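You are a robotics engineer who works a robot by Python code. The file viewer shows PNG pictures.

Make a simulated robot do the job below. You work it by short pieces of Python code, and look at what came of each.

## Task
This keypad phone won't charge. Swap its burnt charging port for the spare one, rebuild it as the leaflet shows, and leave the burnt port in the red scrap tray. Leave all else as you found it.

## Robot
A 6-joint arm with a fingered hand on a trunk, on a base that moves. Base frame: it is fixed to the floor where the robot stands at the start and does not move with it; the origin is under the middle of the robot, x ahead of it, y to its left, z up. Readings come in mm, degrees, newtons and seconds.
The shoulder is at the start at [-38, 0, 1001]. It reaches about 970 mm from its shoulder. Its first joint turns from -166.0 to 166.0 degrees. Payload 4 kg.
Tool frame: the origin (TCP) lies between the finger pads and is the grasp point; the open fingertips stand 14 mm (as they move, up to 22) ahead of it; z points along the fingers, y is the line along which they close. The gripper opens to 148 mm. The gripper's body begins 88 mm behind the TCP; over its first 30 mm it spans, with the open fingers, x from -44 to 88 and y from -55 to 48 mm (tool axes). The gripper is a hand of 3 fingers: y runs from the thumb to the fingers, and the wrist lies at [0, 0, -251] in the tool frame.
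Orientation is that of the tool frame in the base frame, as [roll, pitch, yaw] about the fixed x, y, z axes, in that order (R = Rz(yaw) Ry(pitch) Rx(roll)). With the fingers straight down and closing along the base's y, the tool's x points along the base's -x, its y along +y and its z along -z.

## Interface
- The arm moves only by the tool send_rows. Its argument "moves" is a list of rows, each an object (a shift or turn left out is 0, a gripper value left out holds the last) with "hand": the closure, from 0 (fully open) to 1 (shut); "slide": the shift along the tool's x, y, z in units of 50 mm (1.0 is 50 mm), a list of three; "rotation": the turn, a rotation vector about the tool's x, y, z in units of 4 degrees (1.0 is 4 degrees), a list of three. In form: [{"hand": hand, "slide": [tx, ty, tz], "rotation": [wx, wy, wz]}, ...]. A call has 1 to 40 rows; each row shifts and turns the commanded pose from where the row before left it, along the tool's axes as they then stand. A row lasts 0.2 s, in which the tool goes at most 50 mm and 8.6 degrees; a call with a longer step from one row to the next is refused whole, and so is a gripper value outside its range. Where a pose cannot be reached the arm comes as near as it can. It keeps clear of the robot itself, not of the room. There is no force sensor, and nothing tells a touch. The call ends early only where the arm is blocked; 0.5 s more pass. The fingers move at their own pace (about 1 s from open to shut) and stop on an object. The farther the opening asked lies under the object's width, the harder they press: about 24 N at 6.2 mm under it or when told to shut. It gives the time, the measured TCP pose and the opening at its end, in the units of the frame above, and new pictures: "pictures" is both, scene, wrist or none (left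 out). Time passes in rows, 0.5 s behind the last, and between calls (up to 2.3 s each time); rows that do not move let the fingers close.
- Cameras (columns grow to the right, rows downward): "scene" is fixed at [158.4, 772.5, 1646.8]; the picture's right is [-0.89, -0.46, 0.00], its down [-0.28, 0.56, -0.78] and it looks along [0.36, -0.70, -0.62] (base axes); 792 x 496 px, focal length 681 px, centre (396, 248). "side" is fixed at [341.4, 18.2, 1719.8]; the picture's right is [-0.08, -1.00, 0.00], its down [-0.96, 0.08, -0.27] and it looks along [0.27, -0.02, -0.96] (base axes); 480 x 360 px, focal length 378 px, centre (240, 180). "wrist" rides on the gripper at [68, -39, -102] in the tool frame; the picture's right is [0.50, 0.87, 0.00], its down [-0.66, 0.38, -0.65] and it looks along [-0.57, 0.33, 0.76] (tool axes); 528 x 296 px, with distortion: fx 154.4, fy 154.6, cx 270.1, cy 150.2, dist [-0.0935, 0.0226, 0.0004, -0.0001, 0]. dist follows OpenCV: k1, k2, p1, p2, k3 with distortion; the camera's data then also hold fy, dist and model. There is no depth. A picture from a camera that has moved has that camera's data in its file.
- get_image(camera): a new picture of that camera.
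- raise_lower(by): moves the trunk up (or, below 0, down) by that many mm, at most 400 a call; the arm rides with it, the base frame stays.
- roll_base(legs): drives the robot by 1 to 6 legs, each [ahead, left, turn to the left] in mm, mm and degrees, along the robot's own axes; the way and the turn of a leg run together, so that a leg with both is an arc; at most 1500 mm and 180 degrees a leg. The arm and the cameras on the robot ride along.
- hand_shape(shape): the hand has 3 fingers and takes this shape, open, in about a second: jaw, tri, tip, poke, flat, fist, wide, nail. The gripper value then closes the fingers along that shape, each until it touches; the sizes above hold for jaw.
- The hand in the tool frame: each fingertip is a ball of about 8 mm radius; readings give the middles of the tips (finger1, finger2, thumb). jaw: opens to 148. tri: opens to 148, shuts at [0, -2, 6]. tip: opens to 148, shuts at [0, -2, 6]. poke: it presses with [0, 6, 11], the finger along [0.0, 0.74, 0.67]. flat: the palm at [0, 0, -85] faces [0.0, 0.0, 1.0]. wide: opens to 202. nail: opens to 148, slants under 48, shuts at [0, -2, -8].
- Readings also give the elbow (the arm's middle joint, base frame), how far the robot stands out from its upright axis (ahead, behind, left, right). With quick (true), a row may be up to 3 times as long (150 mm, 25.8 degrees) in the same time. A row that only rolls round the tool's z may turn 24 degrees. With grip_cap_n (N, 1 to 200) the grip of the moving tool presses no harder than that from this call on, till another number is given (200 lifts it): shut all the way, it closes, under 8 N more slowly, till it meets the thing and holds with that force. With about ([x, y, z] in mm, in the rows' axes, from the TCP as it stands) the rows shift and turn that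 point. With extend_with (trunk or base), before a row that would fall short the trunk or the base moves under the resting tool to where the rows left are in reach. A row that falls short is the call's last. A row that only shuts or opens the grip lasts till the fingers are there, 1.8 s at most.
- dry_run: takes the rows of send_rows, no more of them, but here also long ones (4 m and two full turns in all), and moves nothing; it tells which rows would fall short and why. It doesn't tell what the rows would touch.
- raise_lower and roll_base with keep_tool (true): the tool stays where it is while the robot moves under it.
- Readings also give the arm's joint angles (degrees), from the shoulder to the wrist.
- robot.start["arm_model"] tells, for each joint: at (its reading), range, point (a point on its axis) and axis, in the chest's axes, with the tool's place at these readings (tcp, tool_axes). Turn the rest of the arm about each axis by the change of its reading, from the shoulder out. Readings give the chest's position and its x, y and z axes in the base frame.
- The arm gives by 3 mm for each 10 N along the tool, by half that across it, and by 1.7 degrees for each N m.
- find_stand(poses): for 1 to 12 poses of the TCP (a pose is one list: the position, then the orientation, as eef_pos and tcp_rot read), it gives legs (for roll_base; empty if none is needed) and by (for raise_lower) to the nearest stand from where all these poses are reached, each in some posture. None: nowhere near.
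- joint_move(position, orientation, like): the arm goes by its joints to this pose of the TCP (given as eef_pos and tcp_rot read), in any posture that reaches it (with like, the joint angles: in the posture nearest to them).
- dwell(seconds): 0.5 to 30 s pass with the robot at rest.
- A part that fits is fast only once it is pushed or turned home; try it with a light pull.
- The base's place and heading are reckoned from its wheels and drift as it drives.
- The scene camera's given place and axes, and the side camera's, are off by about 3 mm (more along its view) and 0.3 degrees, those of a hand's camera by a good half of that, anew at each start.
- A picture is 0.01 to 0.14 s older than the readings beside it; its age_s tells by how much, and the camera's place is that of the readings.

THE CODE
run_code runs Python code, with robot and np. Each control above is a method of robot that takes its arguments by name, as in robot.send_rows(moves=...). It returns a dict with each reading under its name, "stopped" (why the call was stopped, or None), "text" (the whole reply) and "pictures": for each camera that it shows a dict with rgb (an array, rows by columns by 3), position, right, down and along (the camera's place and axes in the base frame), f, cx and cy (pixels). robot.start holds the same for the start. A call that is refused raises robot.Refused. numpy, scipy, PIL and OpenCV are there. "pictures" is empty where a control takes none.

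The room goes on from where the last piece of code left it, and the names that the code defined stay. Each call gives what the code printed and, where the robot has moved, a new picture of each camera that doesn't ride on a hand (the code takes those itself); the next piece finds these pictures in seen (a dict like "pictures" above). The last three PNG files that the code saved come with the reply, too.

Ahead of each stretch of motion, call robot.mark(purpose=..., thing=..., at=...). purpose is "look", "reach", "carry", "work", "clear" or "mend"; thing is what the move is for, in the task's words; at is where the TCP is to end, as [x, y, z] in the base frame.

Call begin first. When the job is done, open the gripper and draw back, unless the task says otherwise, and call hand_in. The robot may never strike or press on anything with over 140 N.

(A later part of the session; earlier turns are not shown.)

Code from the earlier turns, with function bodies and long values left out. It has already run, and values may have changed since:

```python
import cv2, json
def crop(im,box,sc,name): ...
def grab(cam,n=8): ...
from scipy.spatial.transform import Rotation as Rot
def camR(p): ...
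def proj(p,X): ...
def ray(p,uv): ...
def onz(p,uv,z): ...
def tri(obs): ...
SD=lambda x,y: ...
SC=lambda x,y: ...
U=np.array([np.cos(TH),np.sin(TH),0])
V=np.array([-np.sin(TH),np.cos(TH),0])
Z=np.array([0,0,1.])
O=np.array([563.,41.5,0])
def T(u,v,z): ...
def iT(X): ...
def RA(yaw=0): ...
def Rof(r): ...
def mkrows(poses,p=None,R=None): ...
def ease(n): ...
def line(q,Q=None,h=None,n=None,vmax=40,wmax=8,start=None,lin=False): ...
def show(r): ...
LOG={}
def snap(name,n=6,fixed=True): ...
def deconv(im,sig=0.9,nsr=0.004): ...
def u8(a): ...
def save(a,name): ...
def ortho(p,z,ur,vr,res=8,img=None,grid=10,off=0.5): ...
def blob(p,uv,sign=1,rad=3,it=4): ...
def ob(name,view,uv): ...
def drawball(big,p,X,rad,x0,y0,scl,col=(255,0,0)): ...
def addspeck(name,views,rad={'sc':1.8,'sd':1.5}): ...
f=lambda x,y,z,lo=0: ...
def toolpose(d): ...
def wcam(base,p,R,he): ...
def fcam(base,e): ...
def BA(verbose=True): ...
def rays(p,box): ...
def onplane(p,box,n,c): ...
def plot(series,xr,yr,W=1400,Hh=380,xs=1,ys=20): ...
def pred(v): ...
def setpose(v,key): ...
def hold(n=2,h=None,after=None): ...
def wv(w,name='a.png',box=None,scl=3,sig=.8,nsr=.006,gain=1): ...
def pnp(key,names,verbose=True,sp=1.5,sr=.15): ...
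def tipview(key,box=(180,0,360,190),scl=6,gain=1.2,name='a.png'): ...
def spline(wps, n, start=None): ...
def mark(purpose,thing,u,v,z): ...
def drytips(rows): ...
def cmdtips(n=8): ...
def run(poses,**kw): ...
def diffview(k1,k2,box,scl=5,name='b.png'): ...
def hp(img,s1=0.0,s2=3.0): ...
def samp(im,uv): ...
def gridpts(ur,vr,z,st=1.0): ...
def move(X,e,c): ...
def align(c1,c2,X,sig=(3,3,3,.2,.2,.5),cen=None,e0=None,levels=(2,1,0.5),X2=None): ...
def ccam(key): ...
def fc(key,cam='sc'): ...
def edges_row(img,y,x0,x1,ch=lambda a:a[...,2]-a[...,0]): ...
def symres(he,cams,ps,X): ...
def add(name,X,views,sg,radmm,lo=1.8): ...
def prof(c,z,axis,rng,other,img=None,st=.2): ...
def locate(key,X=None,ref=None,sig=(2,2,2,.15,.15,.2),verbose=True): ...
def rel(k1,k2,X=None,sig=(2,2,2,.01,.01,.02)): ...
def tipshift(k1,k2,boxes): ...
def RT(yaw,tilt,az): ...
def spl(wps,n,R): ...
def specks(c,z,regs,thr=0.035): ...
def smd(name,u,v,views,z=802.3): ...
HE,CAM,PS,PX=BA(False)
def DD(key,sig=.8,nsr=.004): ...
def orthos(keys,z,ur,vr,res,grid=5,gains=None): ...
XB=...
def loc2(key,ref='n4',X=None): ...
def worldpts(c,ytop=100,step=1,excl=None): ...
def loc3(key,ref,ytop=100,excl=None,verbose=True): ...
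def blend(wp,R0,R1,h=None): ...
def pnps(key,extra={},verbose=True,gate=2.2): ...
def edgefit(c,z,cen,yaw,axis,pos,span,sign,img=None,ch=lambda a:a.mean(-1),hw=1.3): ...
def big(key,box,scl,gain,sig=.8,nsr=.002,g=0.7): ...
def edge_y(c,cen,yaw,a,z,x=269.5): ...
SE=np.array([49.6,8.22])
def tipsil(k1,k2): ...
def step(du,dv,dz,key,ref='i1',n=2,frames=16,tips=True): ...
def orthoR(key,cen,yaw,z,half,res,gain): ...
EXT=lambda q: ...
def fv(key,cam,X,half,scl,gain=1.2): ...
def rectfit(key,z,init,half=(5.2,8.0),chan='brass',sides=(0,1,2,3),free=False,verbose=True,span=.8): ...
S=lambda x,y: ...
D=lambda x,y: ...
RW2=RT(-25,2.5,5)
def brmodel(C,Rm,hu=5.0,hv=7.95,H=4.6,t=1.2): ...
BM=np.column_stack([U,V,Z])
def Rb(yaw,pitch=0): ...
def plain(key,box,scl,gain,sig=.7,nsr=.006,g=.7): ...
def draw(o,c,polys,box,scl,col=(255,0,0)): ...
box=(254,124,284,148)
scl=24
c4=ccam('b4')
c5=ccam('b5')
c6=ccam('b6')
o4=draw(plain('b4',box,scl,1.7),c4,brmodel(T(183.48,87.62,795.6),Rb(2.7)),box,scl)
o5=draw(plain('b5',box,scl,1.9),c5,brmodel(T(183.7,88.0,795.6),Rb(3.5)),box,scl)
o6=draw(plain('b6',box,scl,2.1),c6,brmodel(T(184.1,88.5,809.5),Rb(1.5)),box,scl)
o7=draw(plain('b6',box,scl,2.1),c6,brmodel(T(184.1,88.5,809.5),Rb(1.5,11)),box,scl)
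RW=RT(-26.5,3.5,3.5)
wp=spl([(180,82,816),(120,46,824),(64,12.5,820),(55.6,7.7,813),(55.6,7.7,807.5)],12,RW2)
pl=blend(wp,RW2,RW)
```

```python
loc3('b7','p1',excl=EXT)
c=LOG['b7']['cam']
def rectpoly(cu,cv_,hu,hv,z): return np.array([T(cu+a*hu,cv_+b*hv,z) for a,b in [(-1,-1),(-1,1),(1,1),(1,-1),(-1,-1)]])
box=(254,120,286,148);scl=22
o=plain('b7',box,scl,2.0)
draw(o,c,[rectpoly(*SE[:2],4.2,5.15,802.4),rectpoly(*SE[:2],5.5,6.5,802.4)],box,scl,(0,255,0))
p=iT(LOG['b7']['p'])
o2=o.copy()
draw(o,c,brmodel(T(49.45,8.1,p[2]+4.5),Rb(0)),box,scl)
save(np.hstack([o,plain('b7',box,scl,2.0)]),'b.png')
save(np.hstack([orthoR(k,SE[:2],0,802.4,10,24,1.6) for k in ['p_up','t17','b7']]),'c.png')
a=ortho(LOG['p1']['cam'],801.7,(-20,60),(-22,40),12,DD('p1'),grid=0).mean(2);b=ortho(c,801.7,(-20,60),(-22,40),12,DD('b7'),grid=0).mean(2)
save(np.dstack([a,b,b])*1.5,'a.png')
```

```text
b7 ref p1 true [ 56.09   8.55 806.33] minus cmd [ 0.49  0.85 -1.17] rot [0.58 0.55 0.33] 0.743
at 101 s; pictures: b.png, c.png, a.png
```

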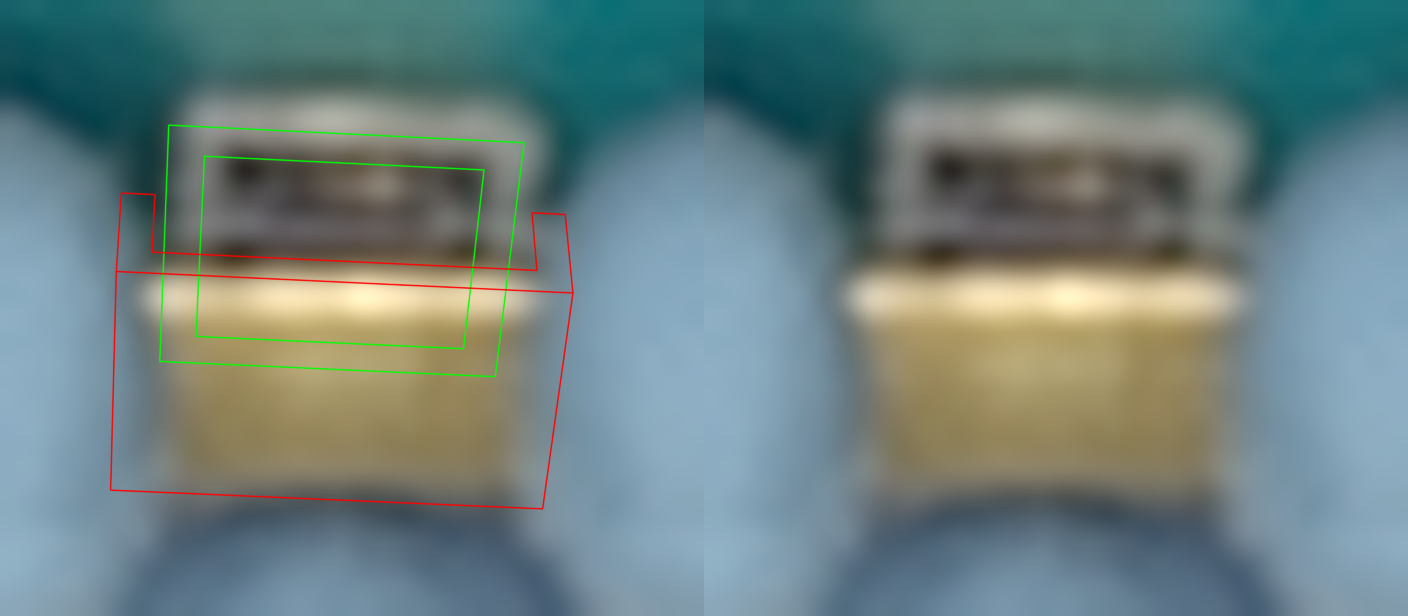

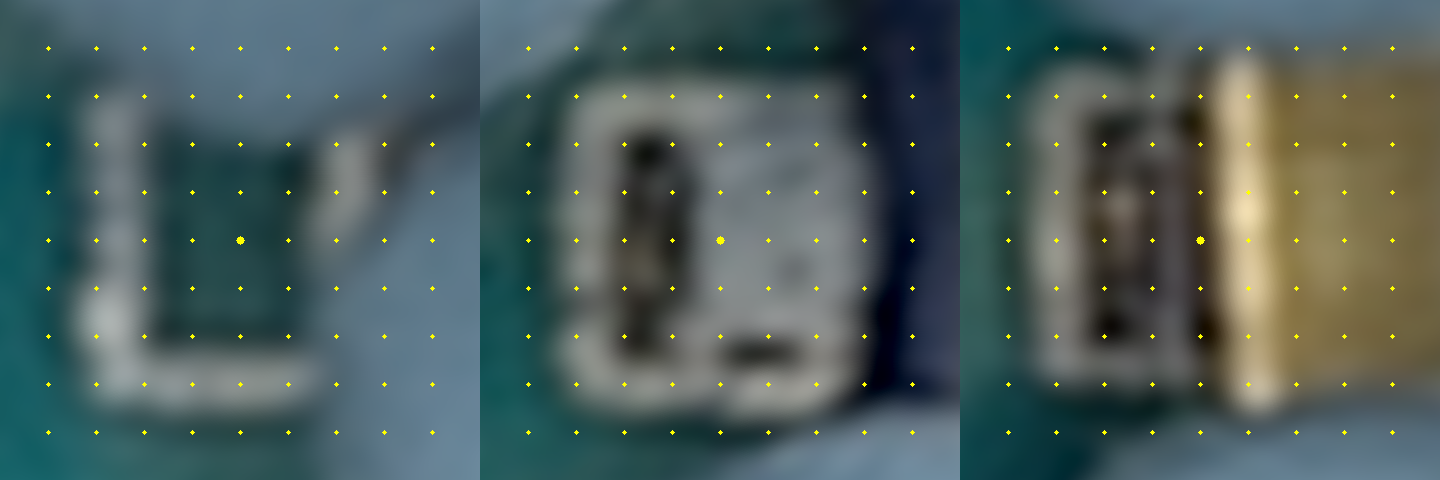

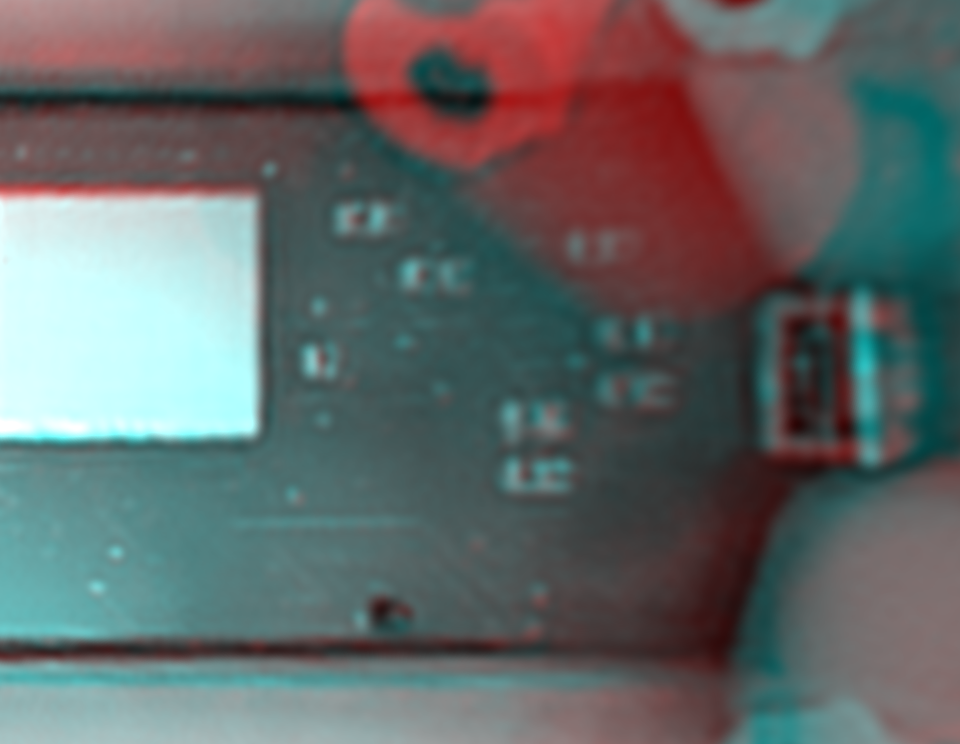

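```python
RW=RT(-29.4,3.5,0.6)
pl=line(T(55.6,8.0,803.9),RW,n=3);run(pl+hold(1,after=pl))
snap('b8',32,False);loc3('b8','b7',excl=EXT)
c=LOG['b8']['cam'];p=iT(LOG['b8']['p'])
box=(254,120,286,148);scl=22
o=plain('b8',box,scl,2.0)
draw(o,c,[rectpoly(SE[0]-.3,SE[1]+.55,4.2,5.15,802.4),rectpoly(SE[0]-.3,SE[1]+.55,5.5,6.5,802.4)],box,scl,(0,255,0))
draw(o,c,brmodel(T(49.15,8.65,p[2]+4.5),Rb(0)),box,scl)
save(np.hstack([o,big('b8',box,scl,2.0)]),'b.png')
```

```text
t 101.9 T [ 55.85   8.85 804.7 ] err [0.25 0.85 0.8 ] rot err [0.29 0.22 0.05] w 10.3 tips [[14.0, 9.0, -8.6], [-3.5, 2.3, -9.8], [-0.1, -15.9, -8.4]] stop None
b8 ref b7 true [ 56.58   9.42 802.11] minus cmd [ 0.98  1.42 -1.79] rot [0.83 0.83 0.7 ] 0.943
at 102 s; pictures: scene, side, b.png
```

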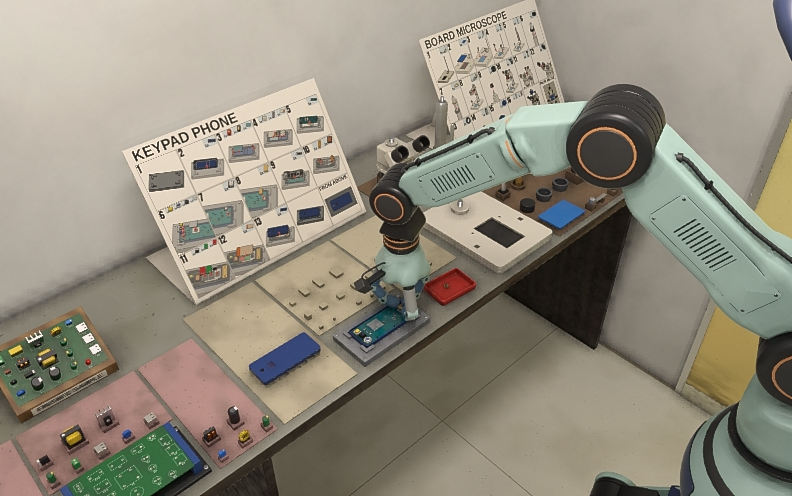

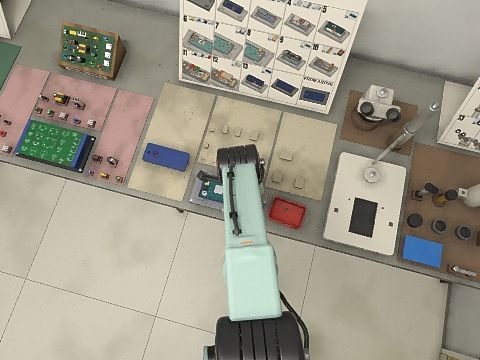

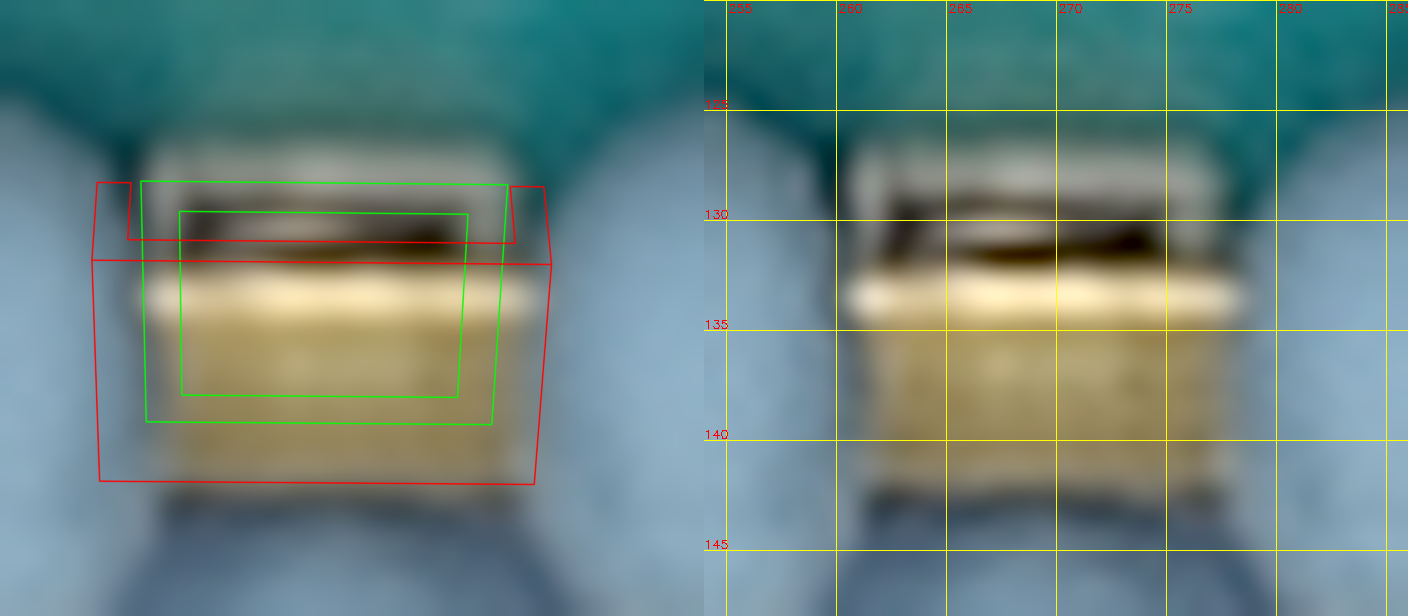

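```python
def boardpts():
    uu,vv=np.meshgrid(np.arange(-30,41,.5),np.arange(-13,30,.5));uu=uu.ravel();vv=vv.ravel()
    m=~((uu>-27)&(uu<4)&(vv>1)&(vv<27))&~((uu>5)&(vv>24))&~((uu>22)&(vv>15))
    P=O+uu[m,None]*U+vv[m,None]*V+801.7*Z
    g=hp(LOG['p1']['w']['avg'],1,4).mean(2);gm=np.hypot(*np.gradient(g))[...,None]
    w=samp(gm.astype(np.float32),proj(LOG['p1']['cam'],P)).ravel()
    return P[w>0.004]
PB=boardpts();print(PB.shape)
def loc4(key,ref,X=None,sr=.03,verbose=True):
    d=LOG[key];c=ccam(key);p,R=d['cmd']['p'],d['cmd']['R']
    e,ncc,sg=align(LOG[ref]['cam'],c,PB if X is None else X,sig=(3,3,3,sr,sr,sr*2),cen=p,levels=(1.5,.7))
    Q=Rot.from_rotvec(e[3]*U+e[4]*V+e[5]*Z,degrees=True).as_matrix()
    d['p']=p-Q.T@(e[0]*U+e[1]*V+e[2]*Z);d['R']=Q.T@R;d['cam']=wcam(d['w'],d['p'],d['R'],HE)
    if verbose: print(key,'ref',ref,'true',iT(d['p']),'minus cmd',iT(d['p'])-iT(p),'rot',-e[3:],ncc)
for sr in (.003,.03,.2):
    loc4('b7','p1',sr=sr);loc4('b8','p1',sr=sr)
loc4('b7','p1',sr=.03);loc4('b8','p1',sr=.03)
save(np.hstack([orthoR(k,SE[:2],0,802.4,10,24,1.6) for k in ['t17','b7','b8']]),'c.png')
```

```text
(7022, 3)
b7 ref p1 true [ 55.77   8.08 808.73] minus cmd [0.17 0.38 1.23] rot [-0.   -0.    0.19] 0.693
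b8 ref p1 true [ 55.64   8.74 806.5 ] minus cmd [0.04 0.74 2.6 ] rot [-0.   -0.    0.52] 0.626
b7 ref p1 true [ 55.76   7.99 809.42] minus cmd [0.16 0.29 1.92] rot [-0.03 -2.29 -0.14] 0.691
b8 ref p1 true [ 56.09   8.58 807.02] minus cmd [0.49 0.58 3.12] rot [-1.46 -3.71 -0.17] 0.621
b7 ref p1 true [ 55.73   8.02 809.59] minus cmd [0.13 0.32 2.09] rot [-0.48 -2.55 -0.18] 0.691
b8 ref p1 true [ 56.1    8.65 807.18] minus cmd [0.5  0.65 3.28] rot [-3.48 -4.01 -0.29] 0.626
b7 ref p1 true [ 55.76   7.99 809.42] minus cmd [0.16 0.29 1.92] rot [-0.03 -2.29 -0.14] 0.691
b8 ref p1 true [ 56.09   8.58 807.02] minus cmd [0.49 0.58 3.12] rot [-1.46 -3.71 -0.17] 0.621
at 102 s; pictures: c.png
```

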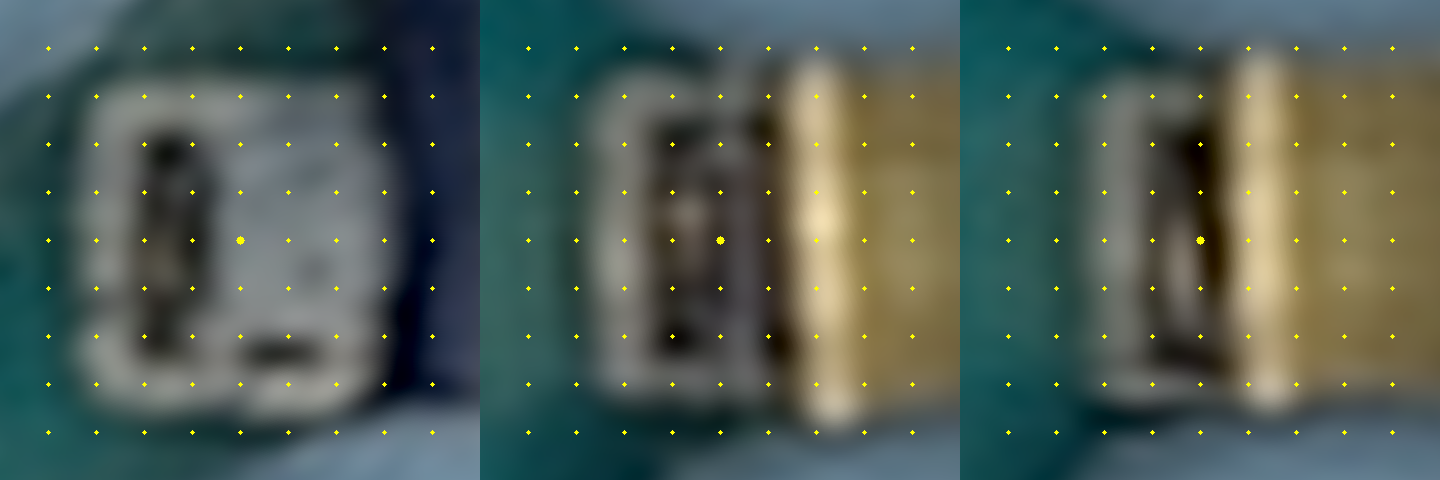

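```python
for k in ['b7','b8']:
    try: pnps(k)
    except Exception as e: print(e)
def setcam(key,du=0,dv=0,dz=0):
    d=LOG[key];d['p']=d['cmd']['p']+du*U+dv*V+dz*Z;d['R']=d['cmd']['R'];d['cam']=wcam(d['w'],d['p'],d['R'],HE)
save(np.hstack([orthoR(k,SE[:2],0,802.4,10,24,1.6) for k in ['t17','b7','b8']]),'a.png')
setcam('b7');setcam('b8')
save(np.hstack([orthoR(k,SE[:2],0,802.4,10,24,1.6) for k in ['t17','b7','b8']]),'c.png')
def prof(key,z,axis,rng,oth,sig=.8):
    c=LOG[key]['cam'];im=DD(key,sig,.006).mean(2)[...,None].astype(np.float32);t=np.arange(*rng,.1);o=np.arange(*oth,.25)
    a,b=np.meshgrid(t,o);X=T(SE[0],SE[1],z)+(a[...,None]*U+b[...,None]*V if axis==0 else a[...,None]*V+b[...,None]*U)
    return t,samp(im,proj(c,X.reshape(-1,3))).reshape(a.shape).mean(0)
for k in ['p2','t17','n4','b7','b8']:
    t,f=prof(k,802.4,0,(-9,-2),(-3,3));g=np.gradient(f);i=g[:45].argmax();j=i+g[i:i+35].argmin()
    t2,f2=prof(k,802.4,1,(-9,9),(-6,-4.8));g2=np.gradient(f2)
    print(k,'back wall u',round(t[i],2),round(t[j],2),'v',round(t2[g2[:40].argmax()],2),round(t2[140+g2[140:].argmin()],2))
```

```text
b7 true [ 55.98   7.87 807.98] minus cmd [ 0.38  0.17  0.48  0.02  0.23 -0.18] n 31 rms 0.17392730611086193 sd [0.11 0.14 0.33 0.08 0.08 0.04]
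b8 true [ 56.22   8.5  804.28] minus cmd [ 0.62  0.5   0.38  0.05  0.19 -0.06] n 21 rms 0.1669569020725286 sd [0.13 0.15 0.38 0.1  0.1  0.05]
p2 back wall u -6.3 -4.4 v -7.0 6.2
t17 back wall u -6.6 -4.5 v -6.4 6.4
n4 back wall u -5.9 -4.4 v -6.5 6.6
b7 back wall u -6.5 -4.5 v -6.8 7.0
b8 back wall u -7.2 -5.2 v -6.6 6.1
at 102 s; pictures: a.png, c.png
```

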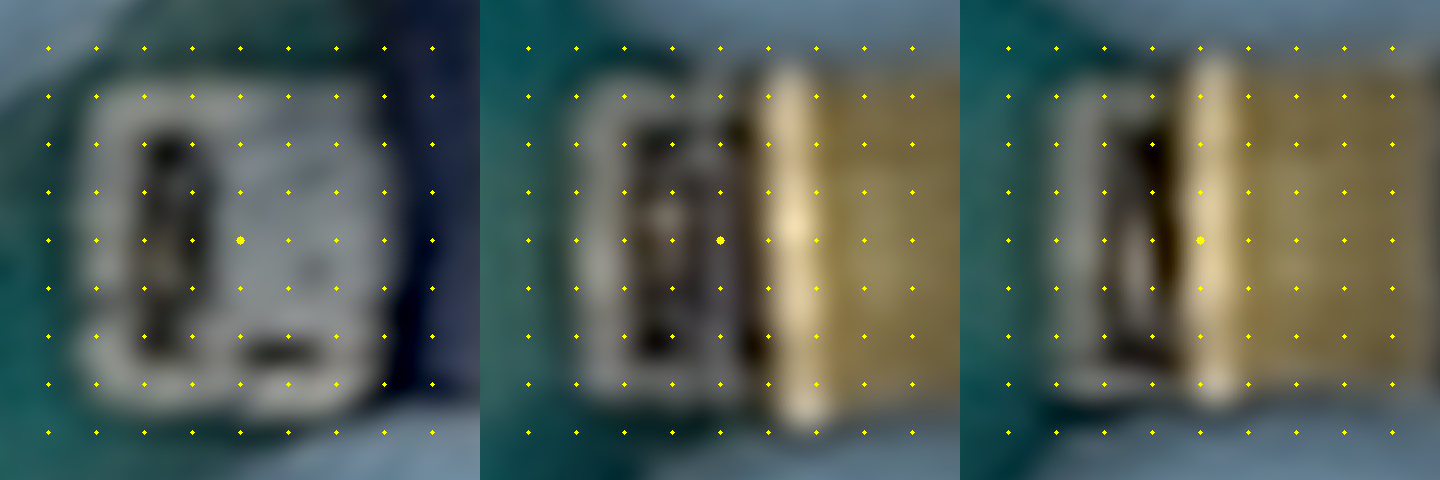

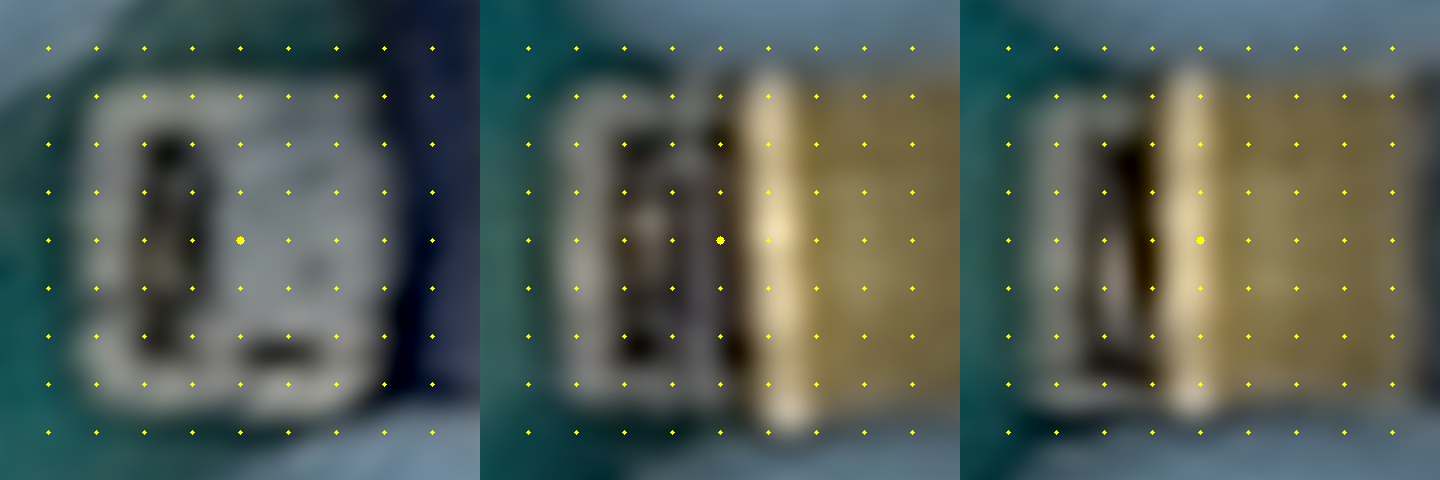

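```python
pnps('b7');pnps('b8')
pl=line(T(55.6,7.55,803.0),n=1);pl+=line(T(55.6,7.55,801.2),n=2,start=(pl[-1][0],pl[-1][1],1));run(pl+hold(1,after=pl))
snap('b9',32,False);pnps('b9');loc3('b9','b8',excl=EXT)
box=(254,120,286,148);scl=22
save(np.hstack([big('b8',box,scl,2.0),big('b9',box,scl,2.0)]),'b.png')
save(np.hstack([orthoR(k,(49.45,8.1),0,806.2,10,24,1.6) for k in ['n4','b9']]),'c.png')
```

```text
b7 true [ 55.98   7.87 807.98] minus cmd [ 0.38  0.17  0.48  0.02  0.23 -0.18] n 31 rms 0.17392730611086193 sd [0.11 0.14 0.33 0.08 0.08 0.04]
b8 true [ 56.22   8.5  804.28] minus cmd [ 0.62  0.5   0.38  0.05  0.19 -0.06] n 21 rms 0.1669569020725286 sd [0.13 0.15 0.38 0.1  0.1  0.05]
t 102.9 T [ 55.82   8.63 802.4 ] err [0.22 1.08 1.2 ] rot err [0.29 0.22 0.05] w 10.8 tips [[13.8, 7.8, -7.7], [-2.9, 2.0, -10.7], [-0.1, -15.9, -8.4]] stop None
b9 true [ 55.86   8.1  802.24] minus cmd [ 0.26  0.55  1.04  0.01  0.25 -0.02] n 19 rms 0.1811340562299806 sd [0.13 0.16 0.42 0.12 0.11 0.05]
b9 ref b8 true [ 55.89   8.09 801.87] minus cmd [0.29 0.54 0.67] rot [ 0.14  0.32 -0.01] 0.984
at 103 s; pictures: scene, side, b.png, c.png
```

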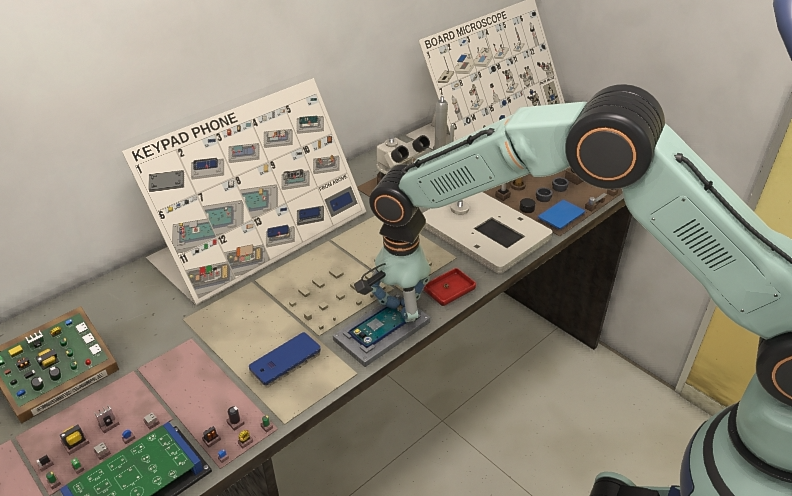

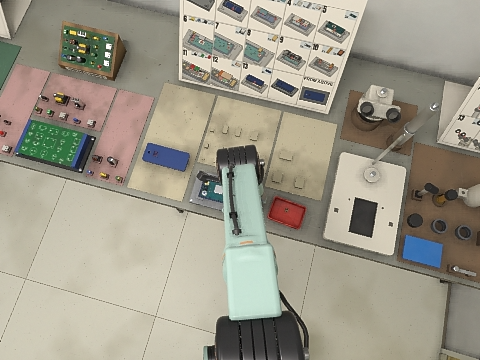

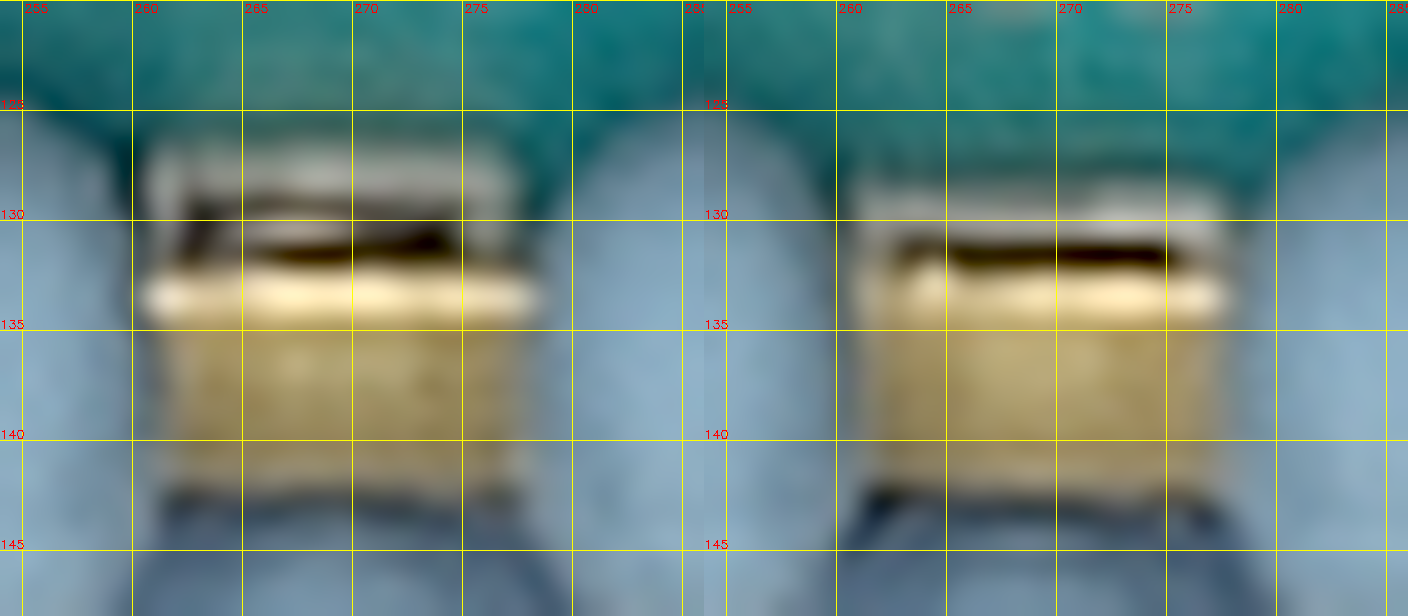

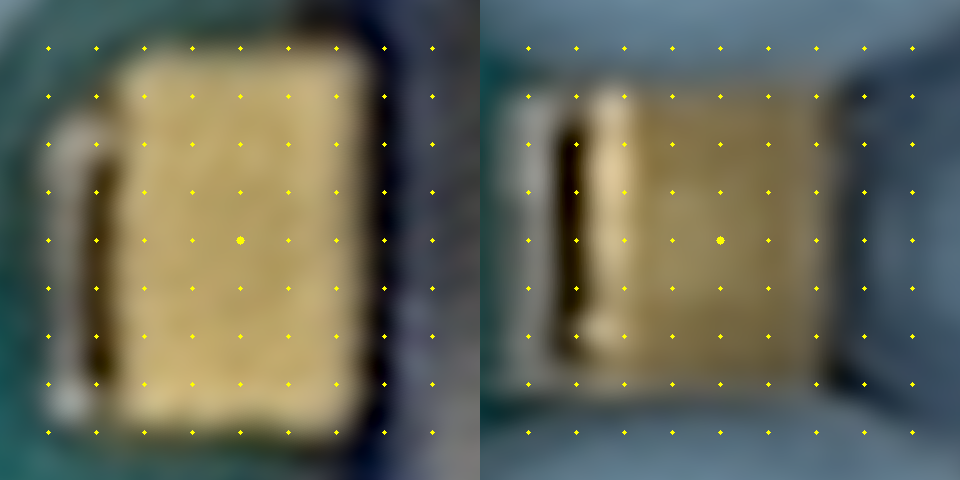

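```python
mark('work','port bracket',55.9,7.7,795.4)
pl=line(T(55.9,7.7,795.4),n=4);run(pl+hold(2,after=pl),grip_cap_n=10)
snap('b10',32,False);pnps('b10');loc3('b10','b9',excl=EXT)
save(np.hstack([big('b9',box,scl,2.0),big('b10',box,scl,2.0)]),'b.png')
save(np.hstack([orthoR(k,(49.45,8.1),0,806.2,10,24,1.6) for k in ['n4','b9','b10']]),'c.png')
```

```text
t 104.1 T [ 56.24   8.04 801.1 ] err [0.34 0.34 5.7 ] rot err [0.24 0.13 0.05] w 11.3 tips [[13.8, 7.8, -7.7], [-2.9, 2.0, -10.7], [0.5, -16.6, -8.5]] stop None
Traceback (most recent call last):
  File "code115", line 3, in <module>
    snap('b10',32,False);pnps('b10');loc3('b10','b9',excl=EXT)
                         ~~~~^^^^^^^
  File "code59", line 13, in pnps
    so=least_squares(lambda e:np.r_[e[:3]/.8,e[3:]/.25,(proj(cam(e),A)-B).ravel()/.25],e,loss='soft_l1');e=so.x
  File "code59", line 13, in <lambda>
    so=least_squares(lambda e:np.r_[e[:3]/.8,e[3:]/.25,(proj(cam(e),A)-B).ravel()/.25],e,loss='soft_l1');e=so.x
                                                        ~~~~^^^^^^^^^^
  File "code3", line 9, in proj
    X=np.asarray(X,float); c=(X-np.asarray(p['position']))@camR(p).T
                              ~^~~~~~~~~~~~~~~~~~~~~~~~~~
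ValueError: operands could not be broadcast together with shapes (0,) (3,)
at 104 s; pictures: scene, side
```

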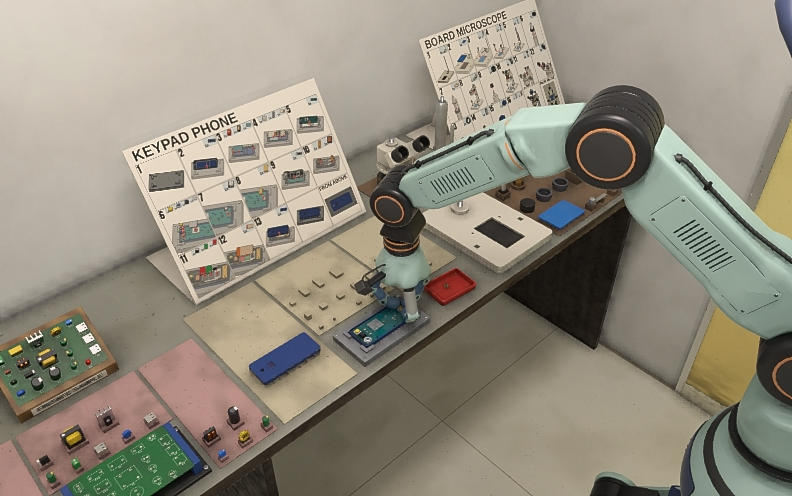

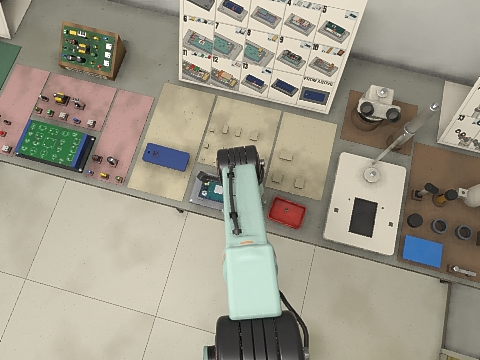

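```python
def loc5(key,ref,ytop=100,excl=None):
    # like loc3, but starts from the reference pose (for pressed or lagging hands)
    d=LOG[key];keep=d['cmd'];d['cmd']=dict(keep);d['cmd']['p']=LOG[ref]['p'].copy()
    loc3(key,ref,ytop,excl,verbose=False);d['cmd']=keep
    print(key,'true',iT(d['p']),'minus cmd',iT(d['p'])-iT(keep['p']),'rot',BM.T@Rot.from_matrix(d['R']@keep['R'].T).as_rotvec(degrees=True))
loc5('b10','b9',excl=EXT)
save(np.hstack([big('b9',box,scl,2.0),big('b10',box,scl,2.0)]),'b.png')
save(np.hstack([orthoR(k,(49.45,8.1),0,806.2,10,24,1.6) for k in ['n4','b9','b10']]),'c.png')
```

```text
b10 true [ 56.55   8.11 799.97] minus cmd [0.65 0.41 4.57] rot [0.2  0.37 0.02]
at 104 s; pictures: b.png, c.png
```

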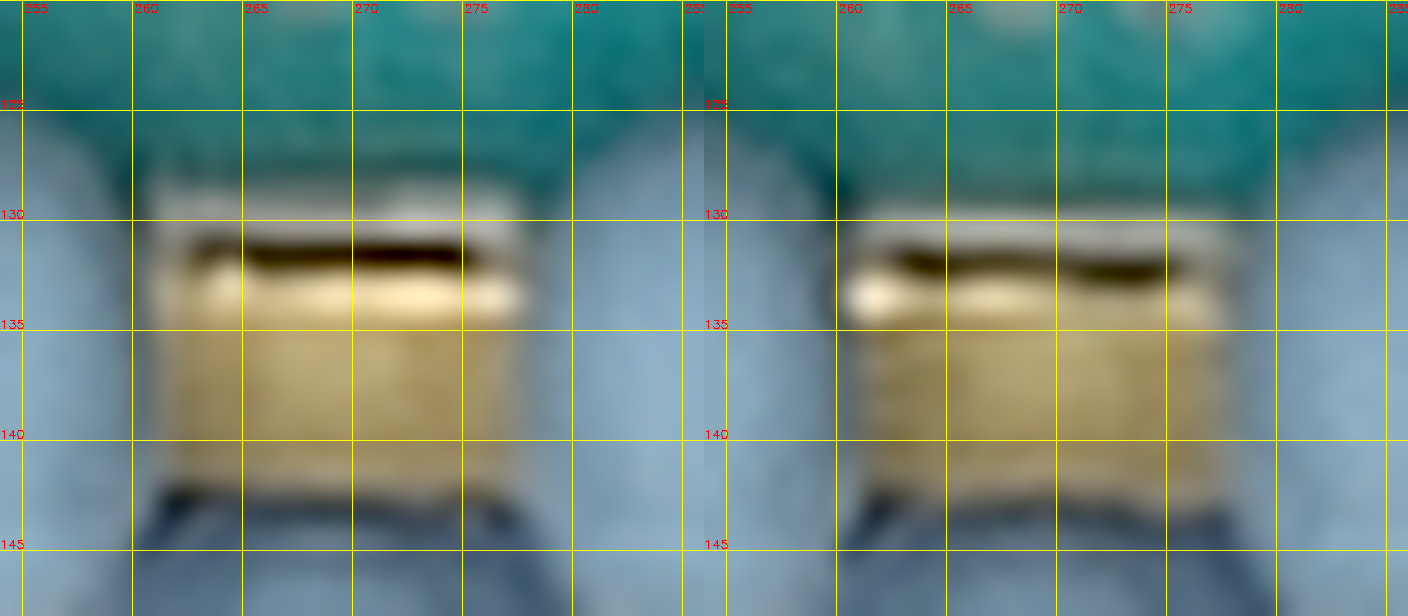

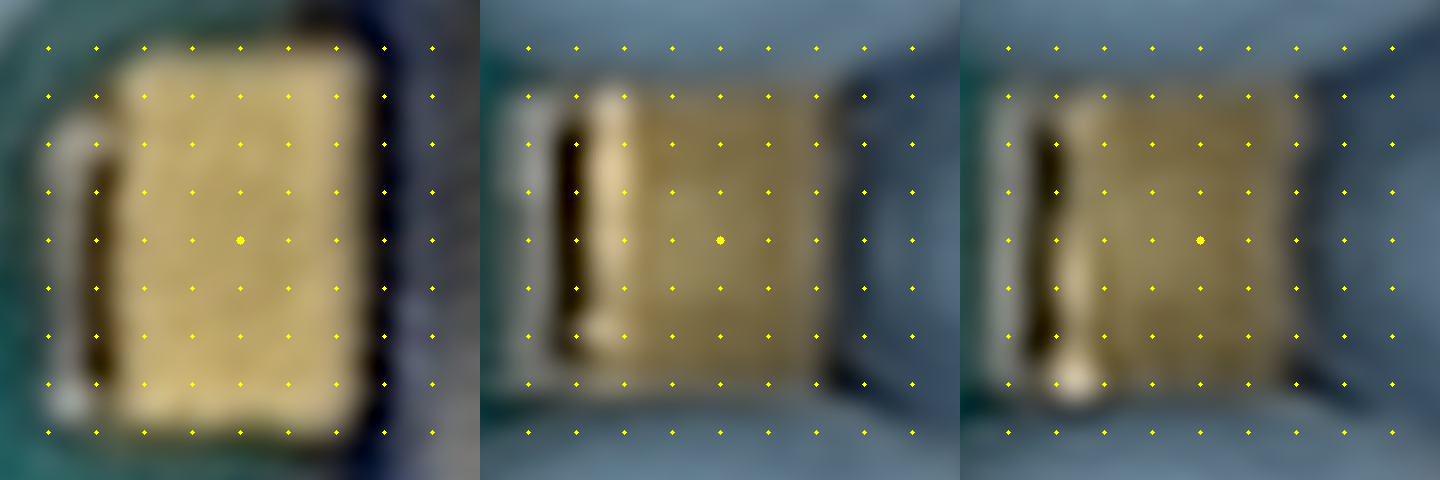

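```python
pl=line(T(55.9,7.7,800.6),n=3);run(pl+hold(1,after=pl),grip_cap_n=5)
snap('b11',32,False);loc5('b11','b9',excl=EXT)
save(np.hstack([big('b10',box,scl,2.0),big('b11',box,scl,2.0)]),'b.png')
save(np.hstack([orthoR(k,(49.45,8.1),0,806.2,10,24,1.6) for k in ['n4','b10','b11']]),'c.png')
```

```text
t 105.0 T [ 56.28   7.94 801.6 ] err [0.38 0.24 1.  ] rot err [-0.03  0.05  0.14] w 11.1 tips [[13.8, 7.8, -7.7], [-2.6, 2.1, -9.7], [0.4, -15.2, -7.3]] stop None
b11 true [ 56.52   8.02 800.56] minus cmd [ 0.62  0.32 -0.04] rot [0.   0.23 0.01]
at 105 s; pictures: scene, side, b.png, c.png
```

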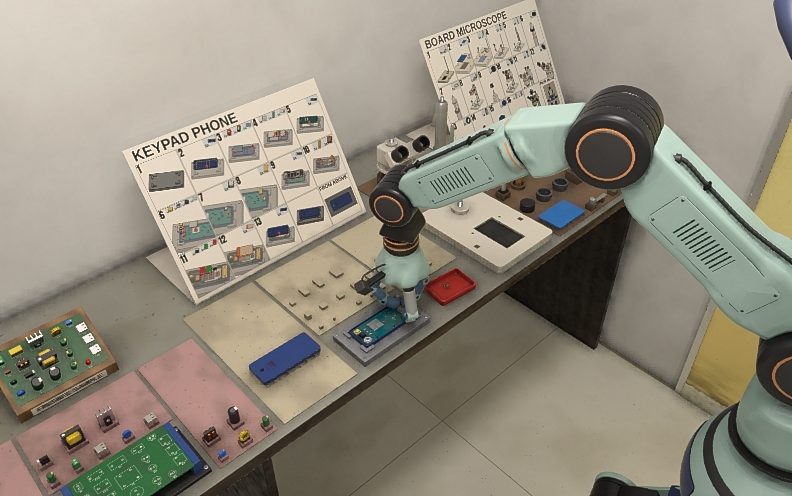

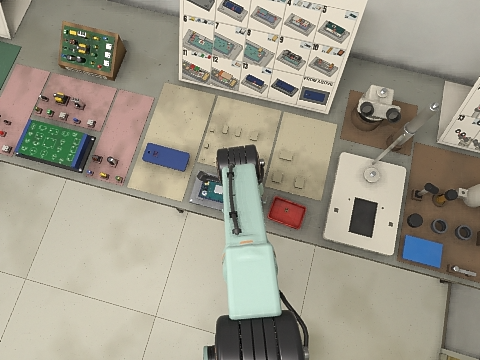

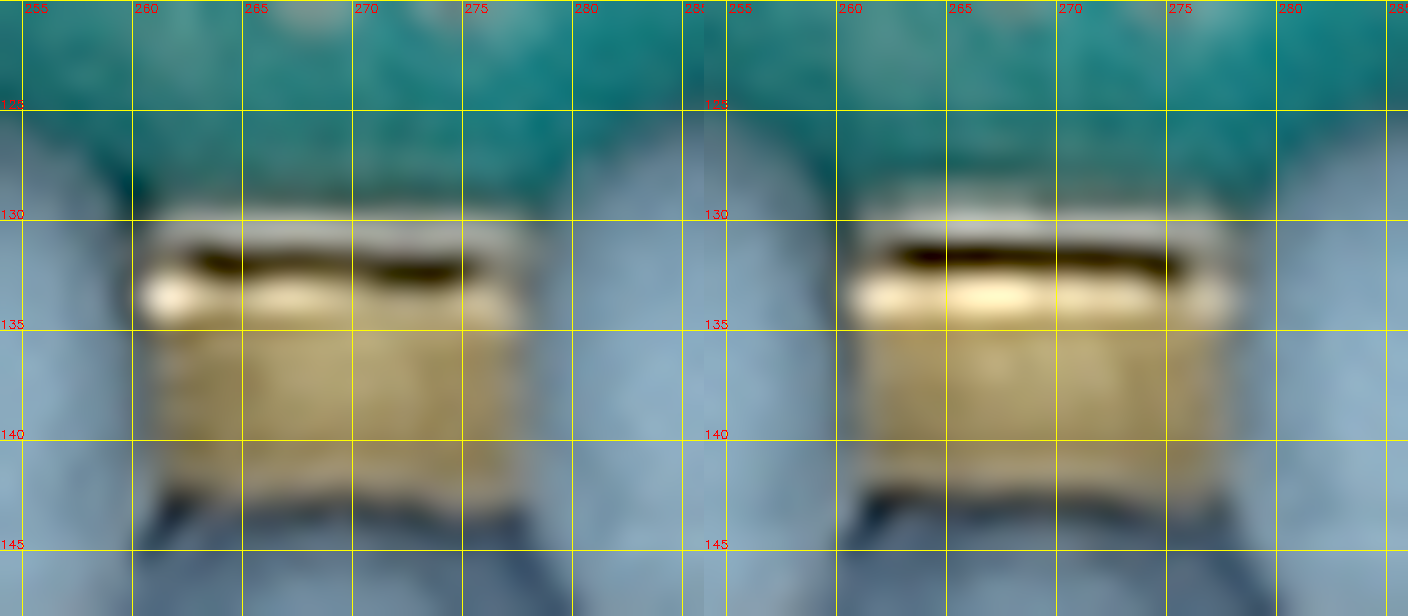

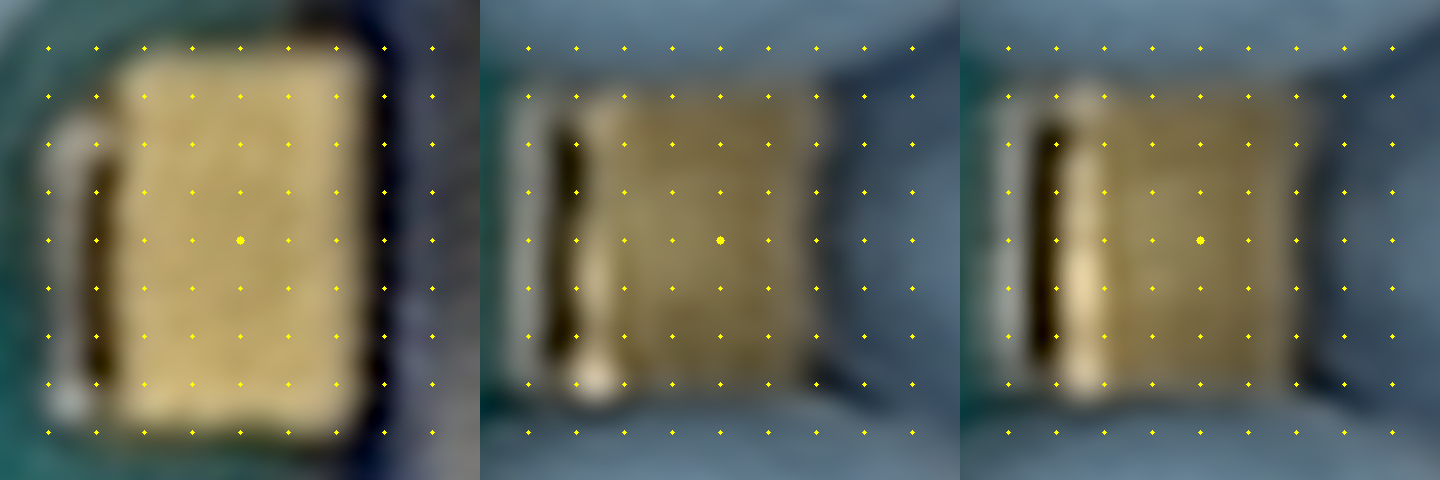

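```python
mark('work','port bracket',55.9,7.7,803.2)
pl=hold(1)+line(T(55.9,7.7,802.8),n=3);run(pl+hold(1,after=pl),grip_cap_n=1)
snap('b12',32,False);loc5('b12','b9',excl=EXT)
save(np.hstack([big('b11',box,scl,2.0),big('b12',box,scl,2.0)]),'b.png')
save(np.hstack([orthoR(k,(49.45,8.1),0,806.2,10,24,1.6) for k in ['n4','b11','b12']]),'c.png')
```

```text
t 106.3 T [ 56.93   8.49 801.6 ] err [ 1.03  0.79 -1.2 ] rot err [-0.12  0.1   0.04] w 11.5 tips [[13.8, 7.8, -7.7], [-4.9, 3.1, -8.6], [0.4, -15.2, -7.3]] stop None
b12 true [ 56.49   7.93 801.84] minus cmd [ 0.59  0.23 -0.96] rot [-0.1   0.05 -0.01]
at 106 s; pictures: scene, side, b.png, c.png
```

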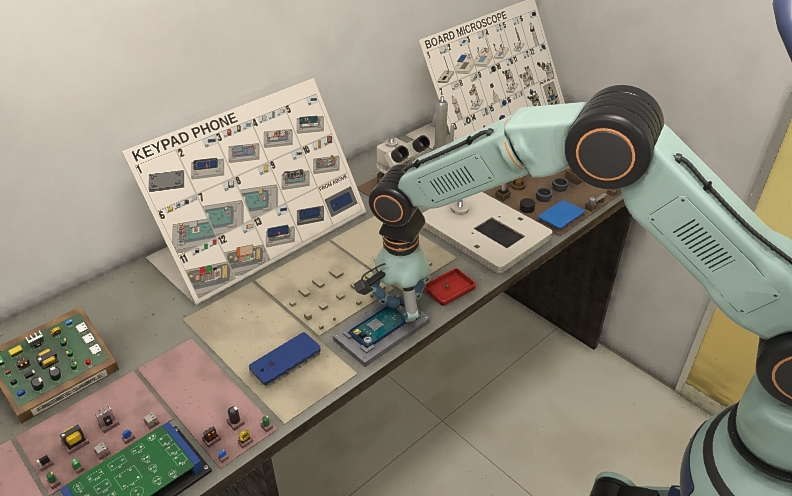

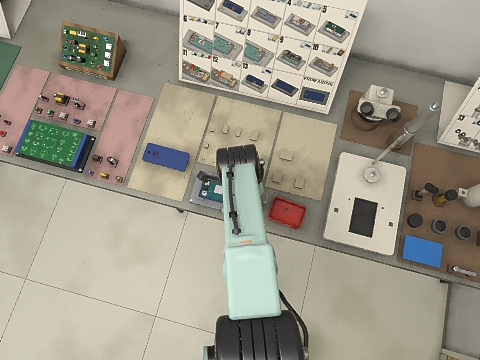

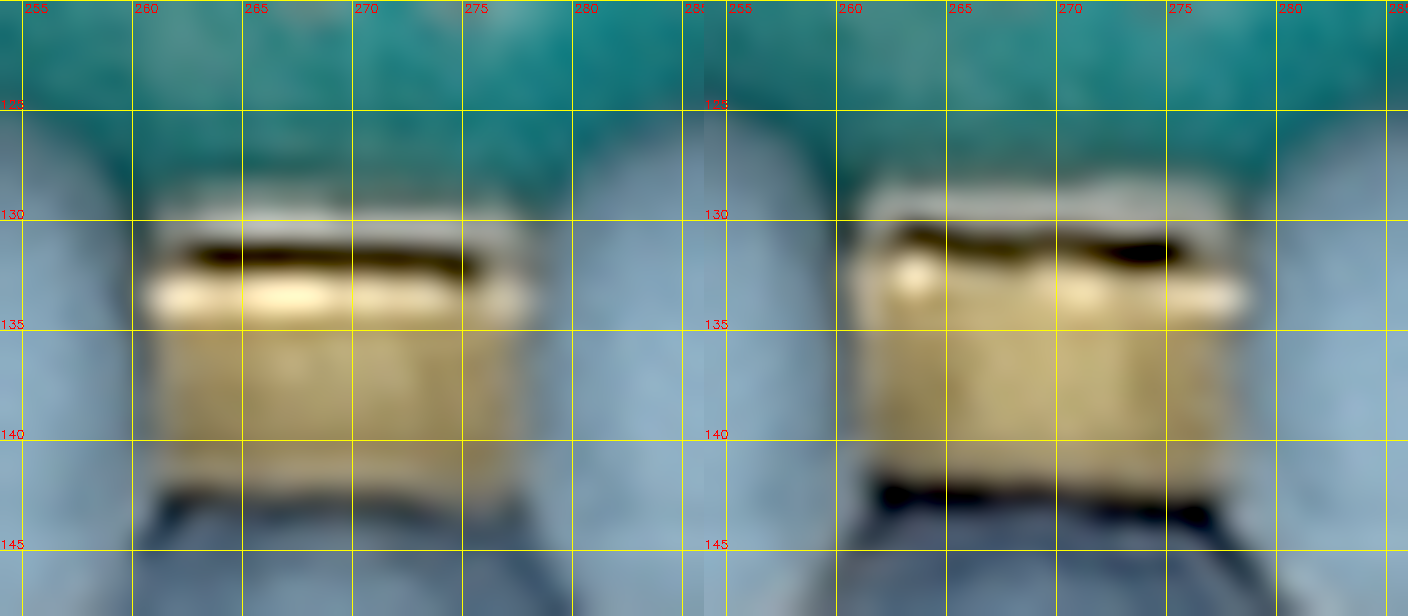

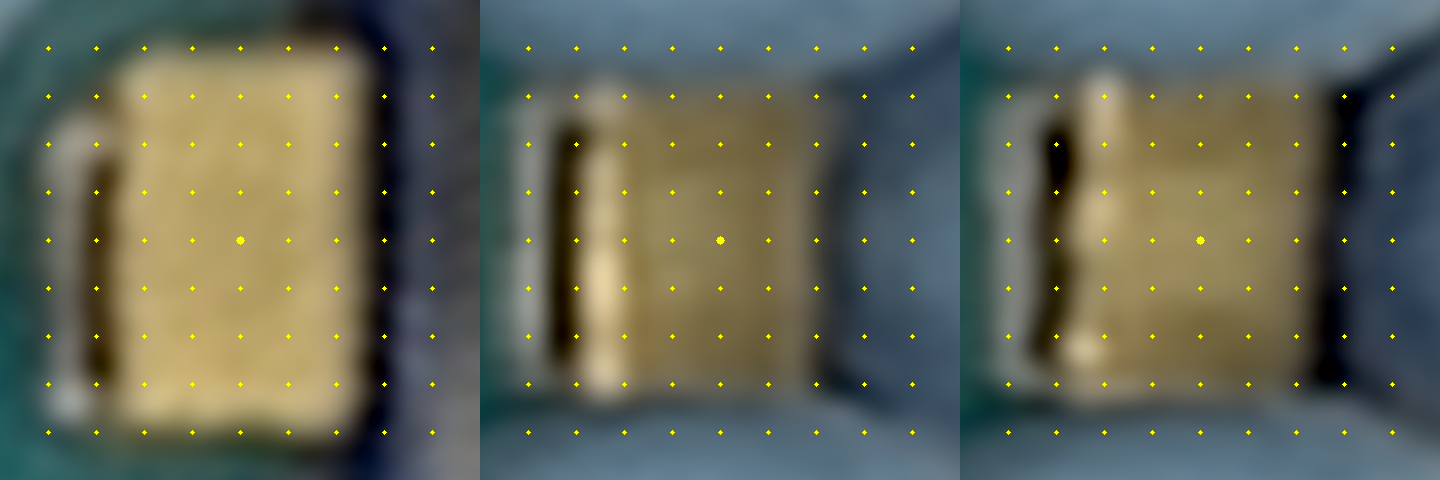

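```python
pl=line(T(55.9,7.7,804.4),n=2);run(pl+hold(1,after=pl))
snap('b13',32,False);loc5('b13','b9',excl=EXT)
save(np.hstack([big('b12',box,scl,2.0),big('b13',box,scl,2.0)]),'b.png')
save(np.hstack([orthoR(k,(49.45,8.1),0,806.2,10,24,1.6) for k in ['b11','b12','b13']]),'c.png')
```

```text
t 107.0 T [ 55.96   7.94 804.2 ] err [ 0.06  0.24 -0.2 ] rot err [-0.12  0.1   0.04] w 11.6 tips [[13.8, 7.8, -7.7], [-6.1, 3.1, -9.4], [0.4, -15.2, -7.3]] stop None
b13 true [ 56.52   8.04 803.56] minus cmd [ 0.62  0.34 -0.84] rot [-0.18 -0.04 -0.05]
at 107 s; pictures: scene, side, b.png, c.png
```

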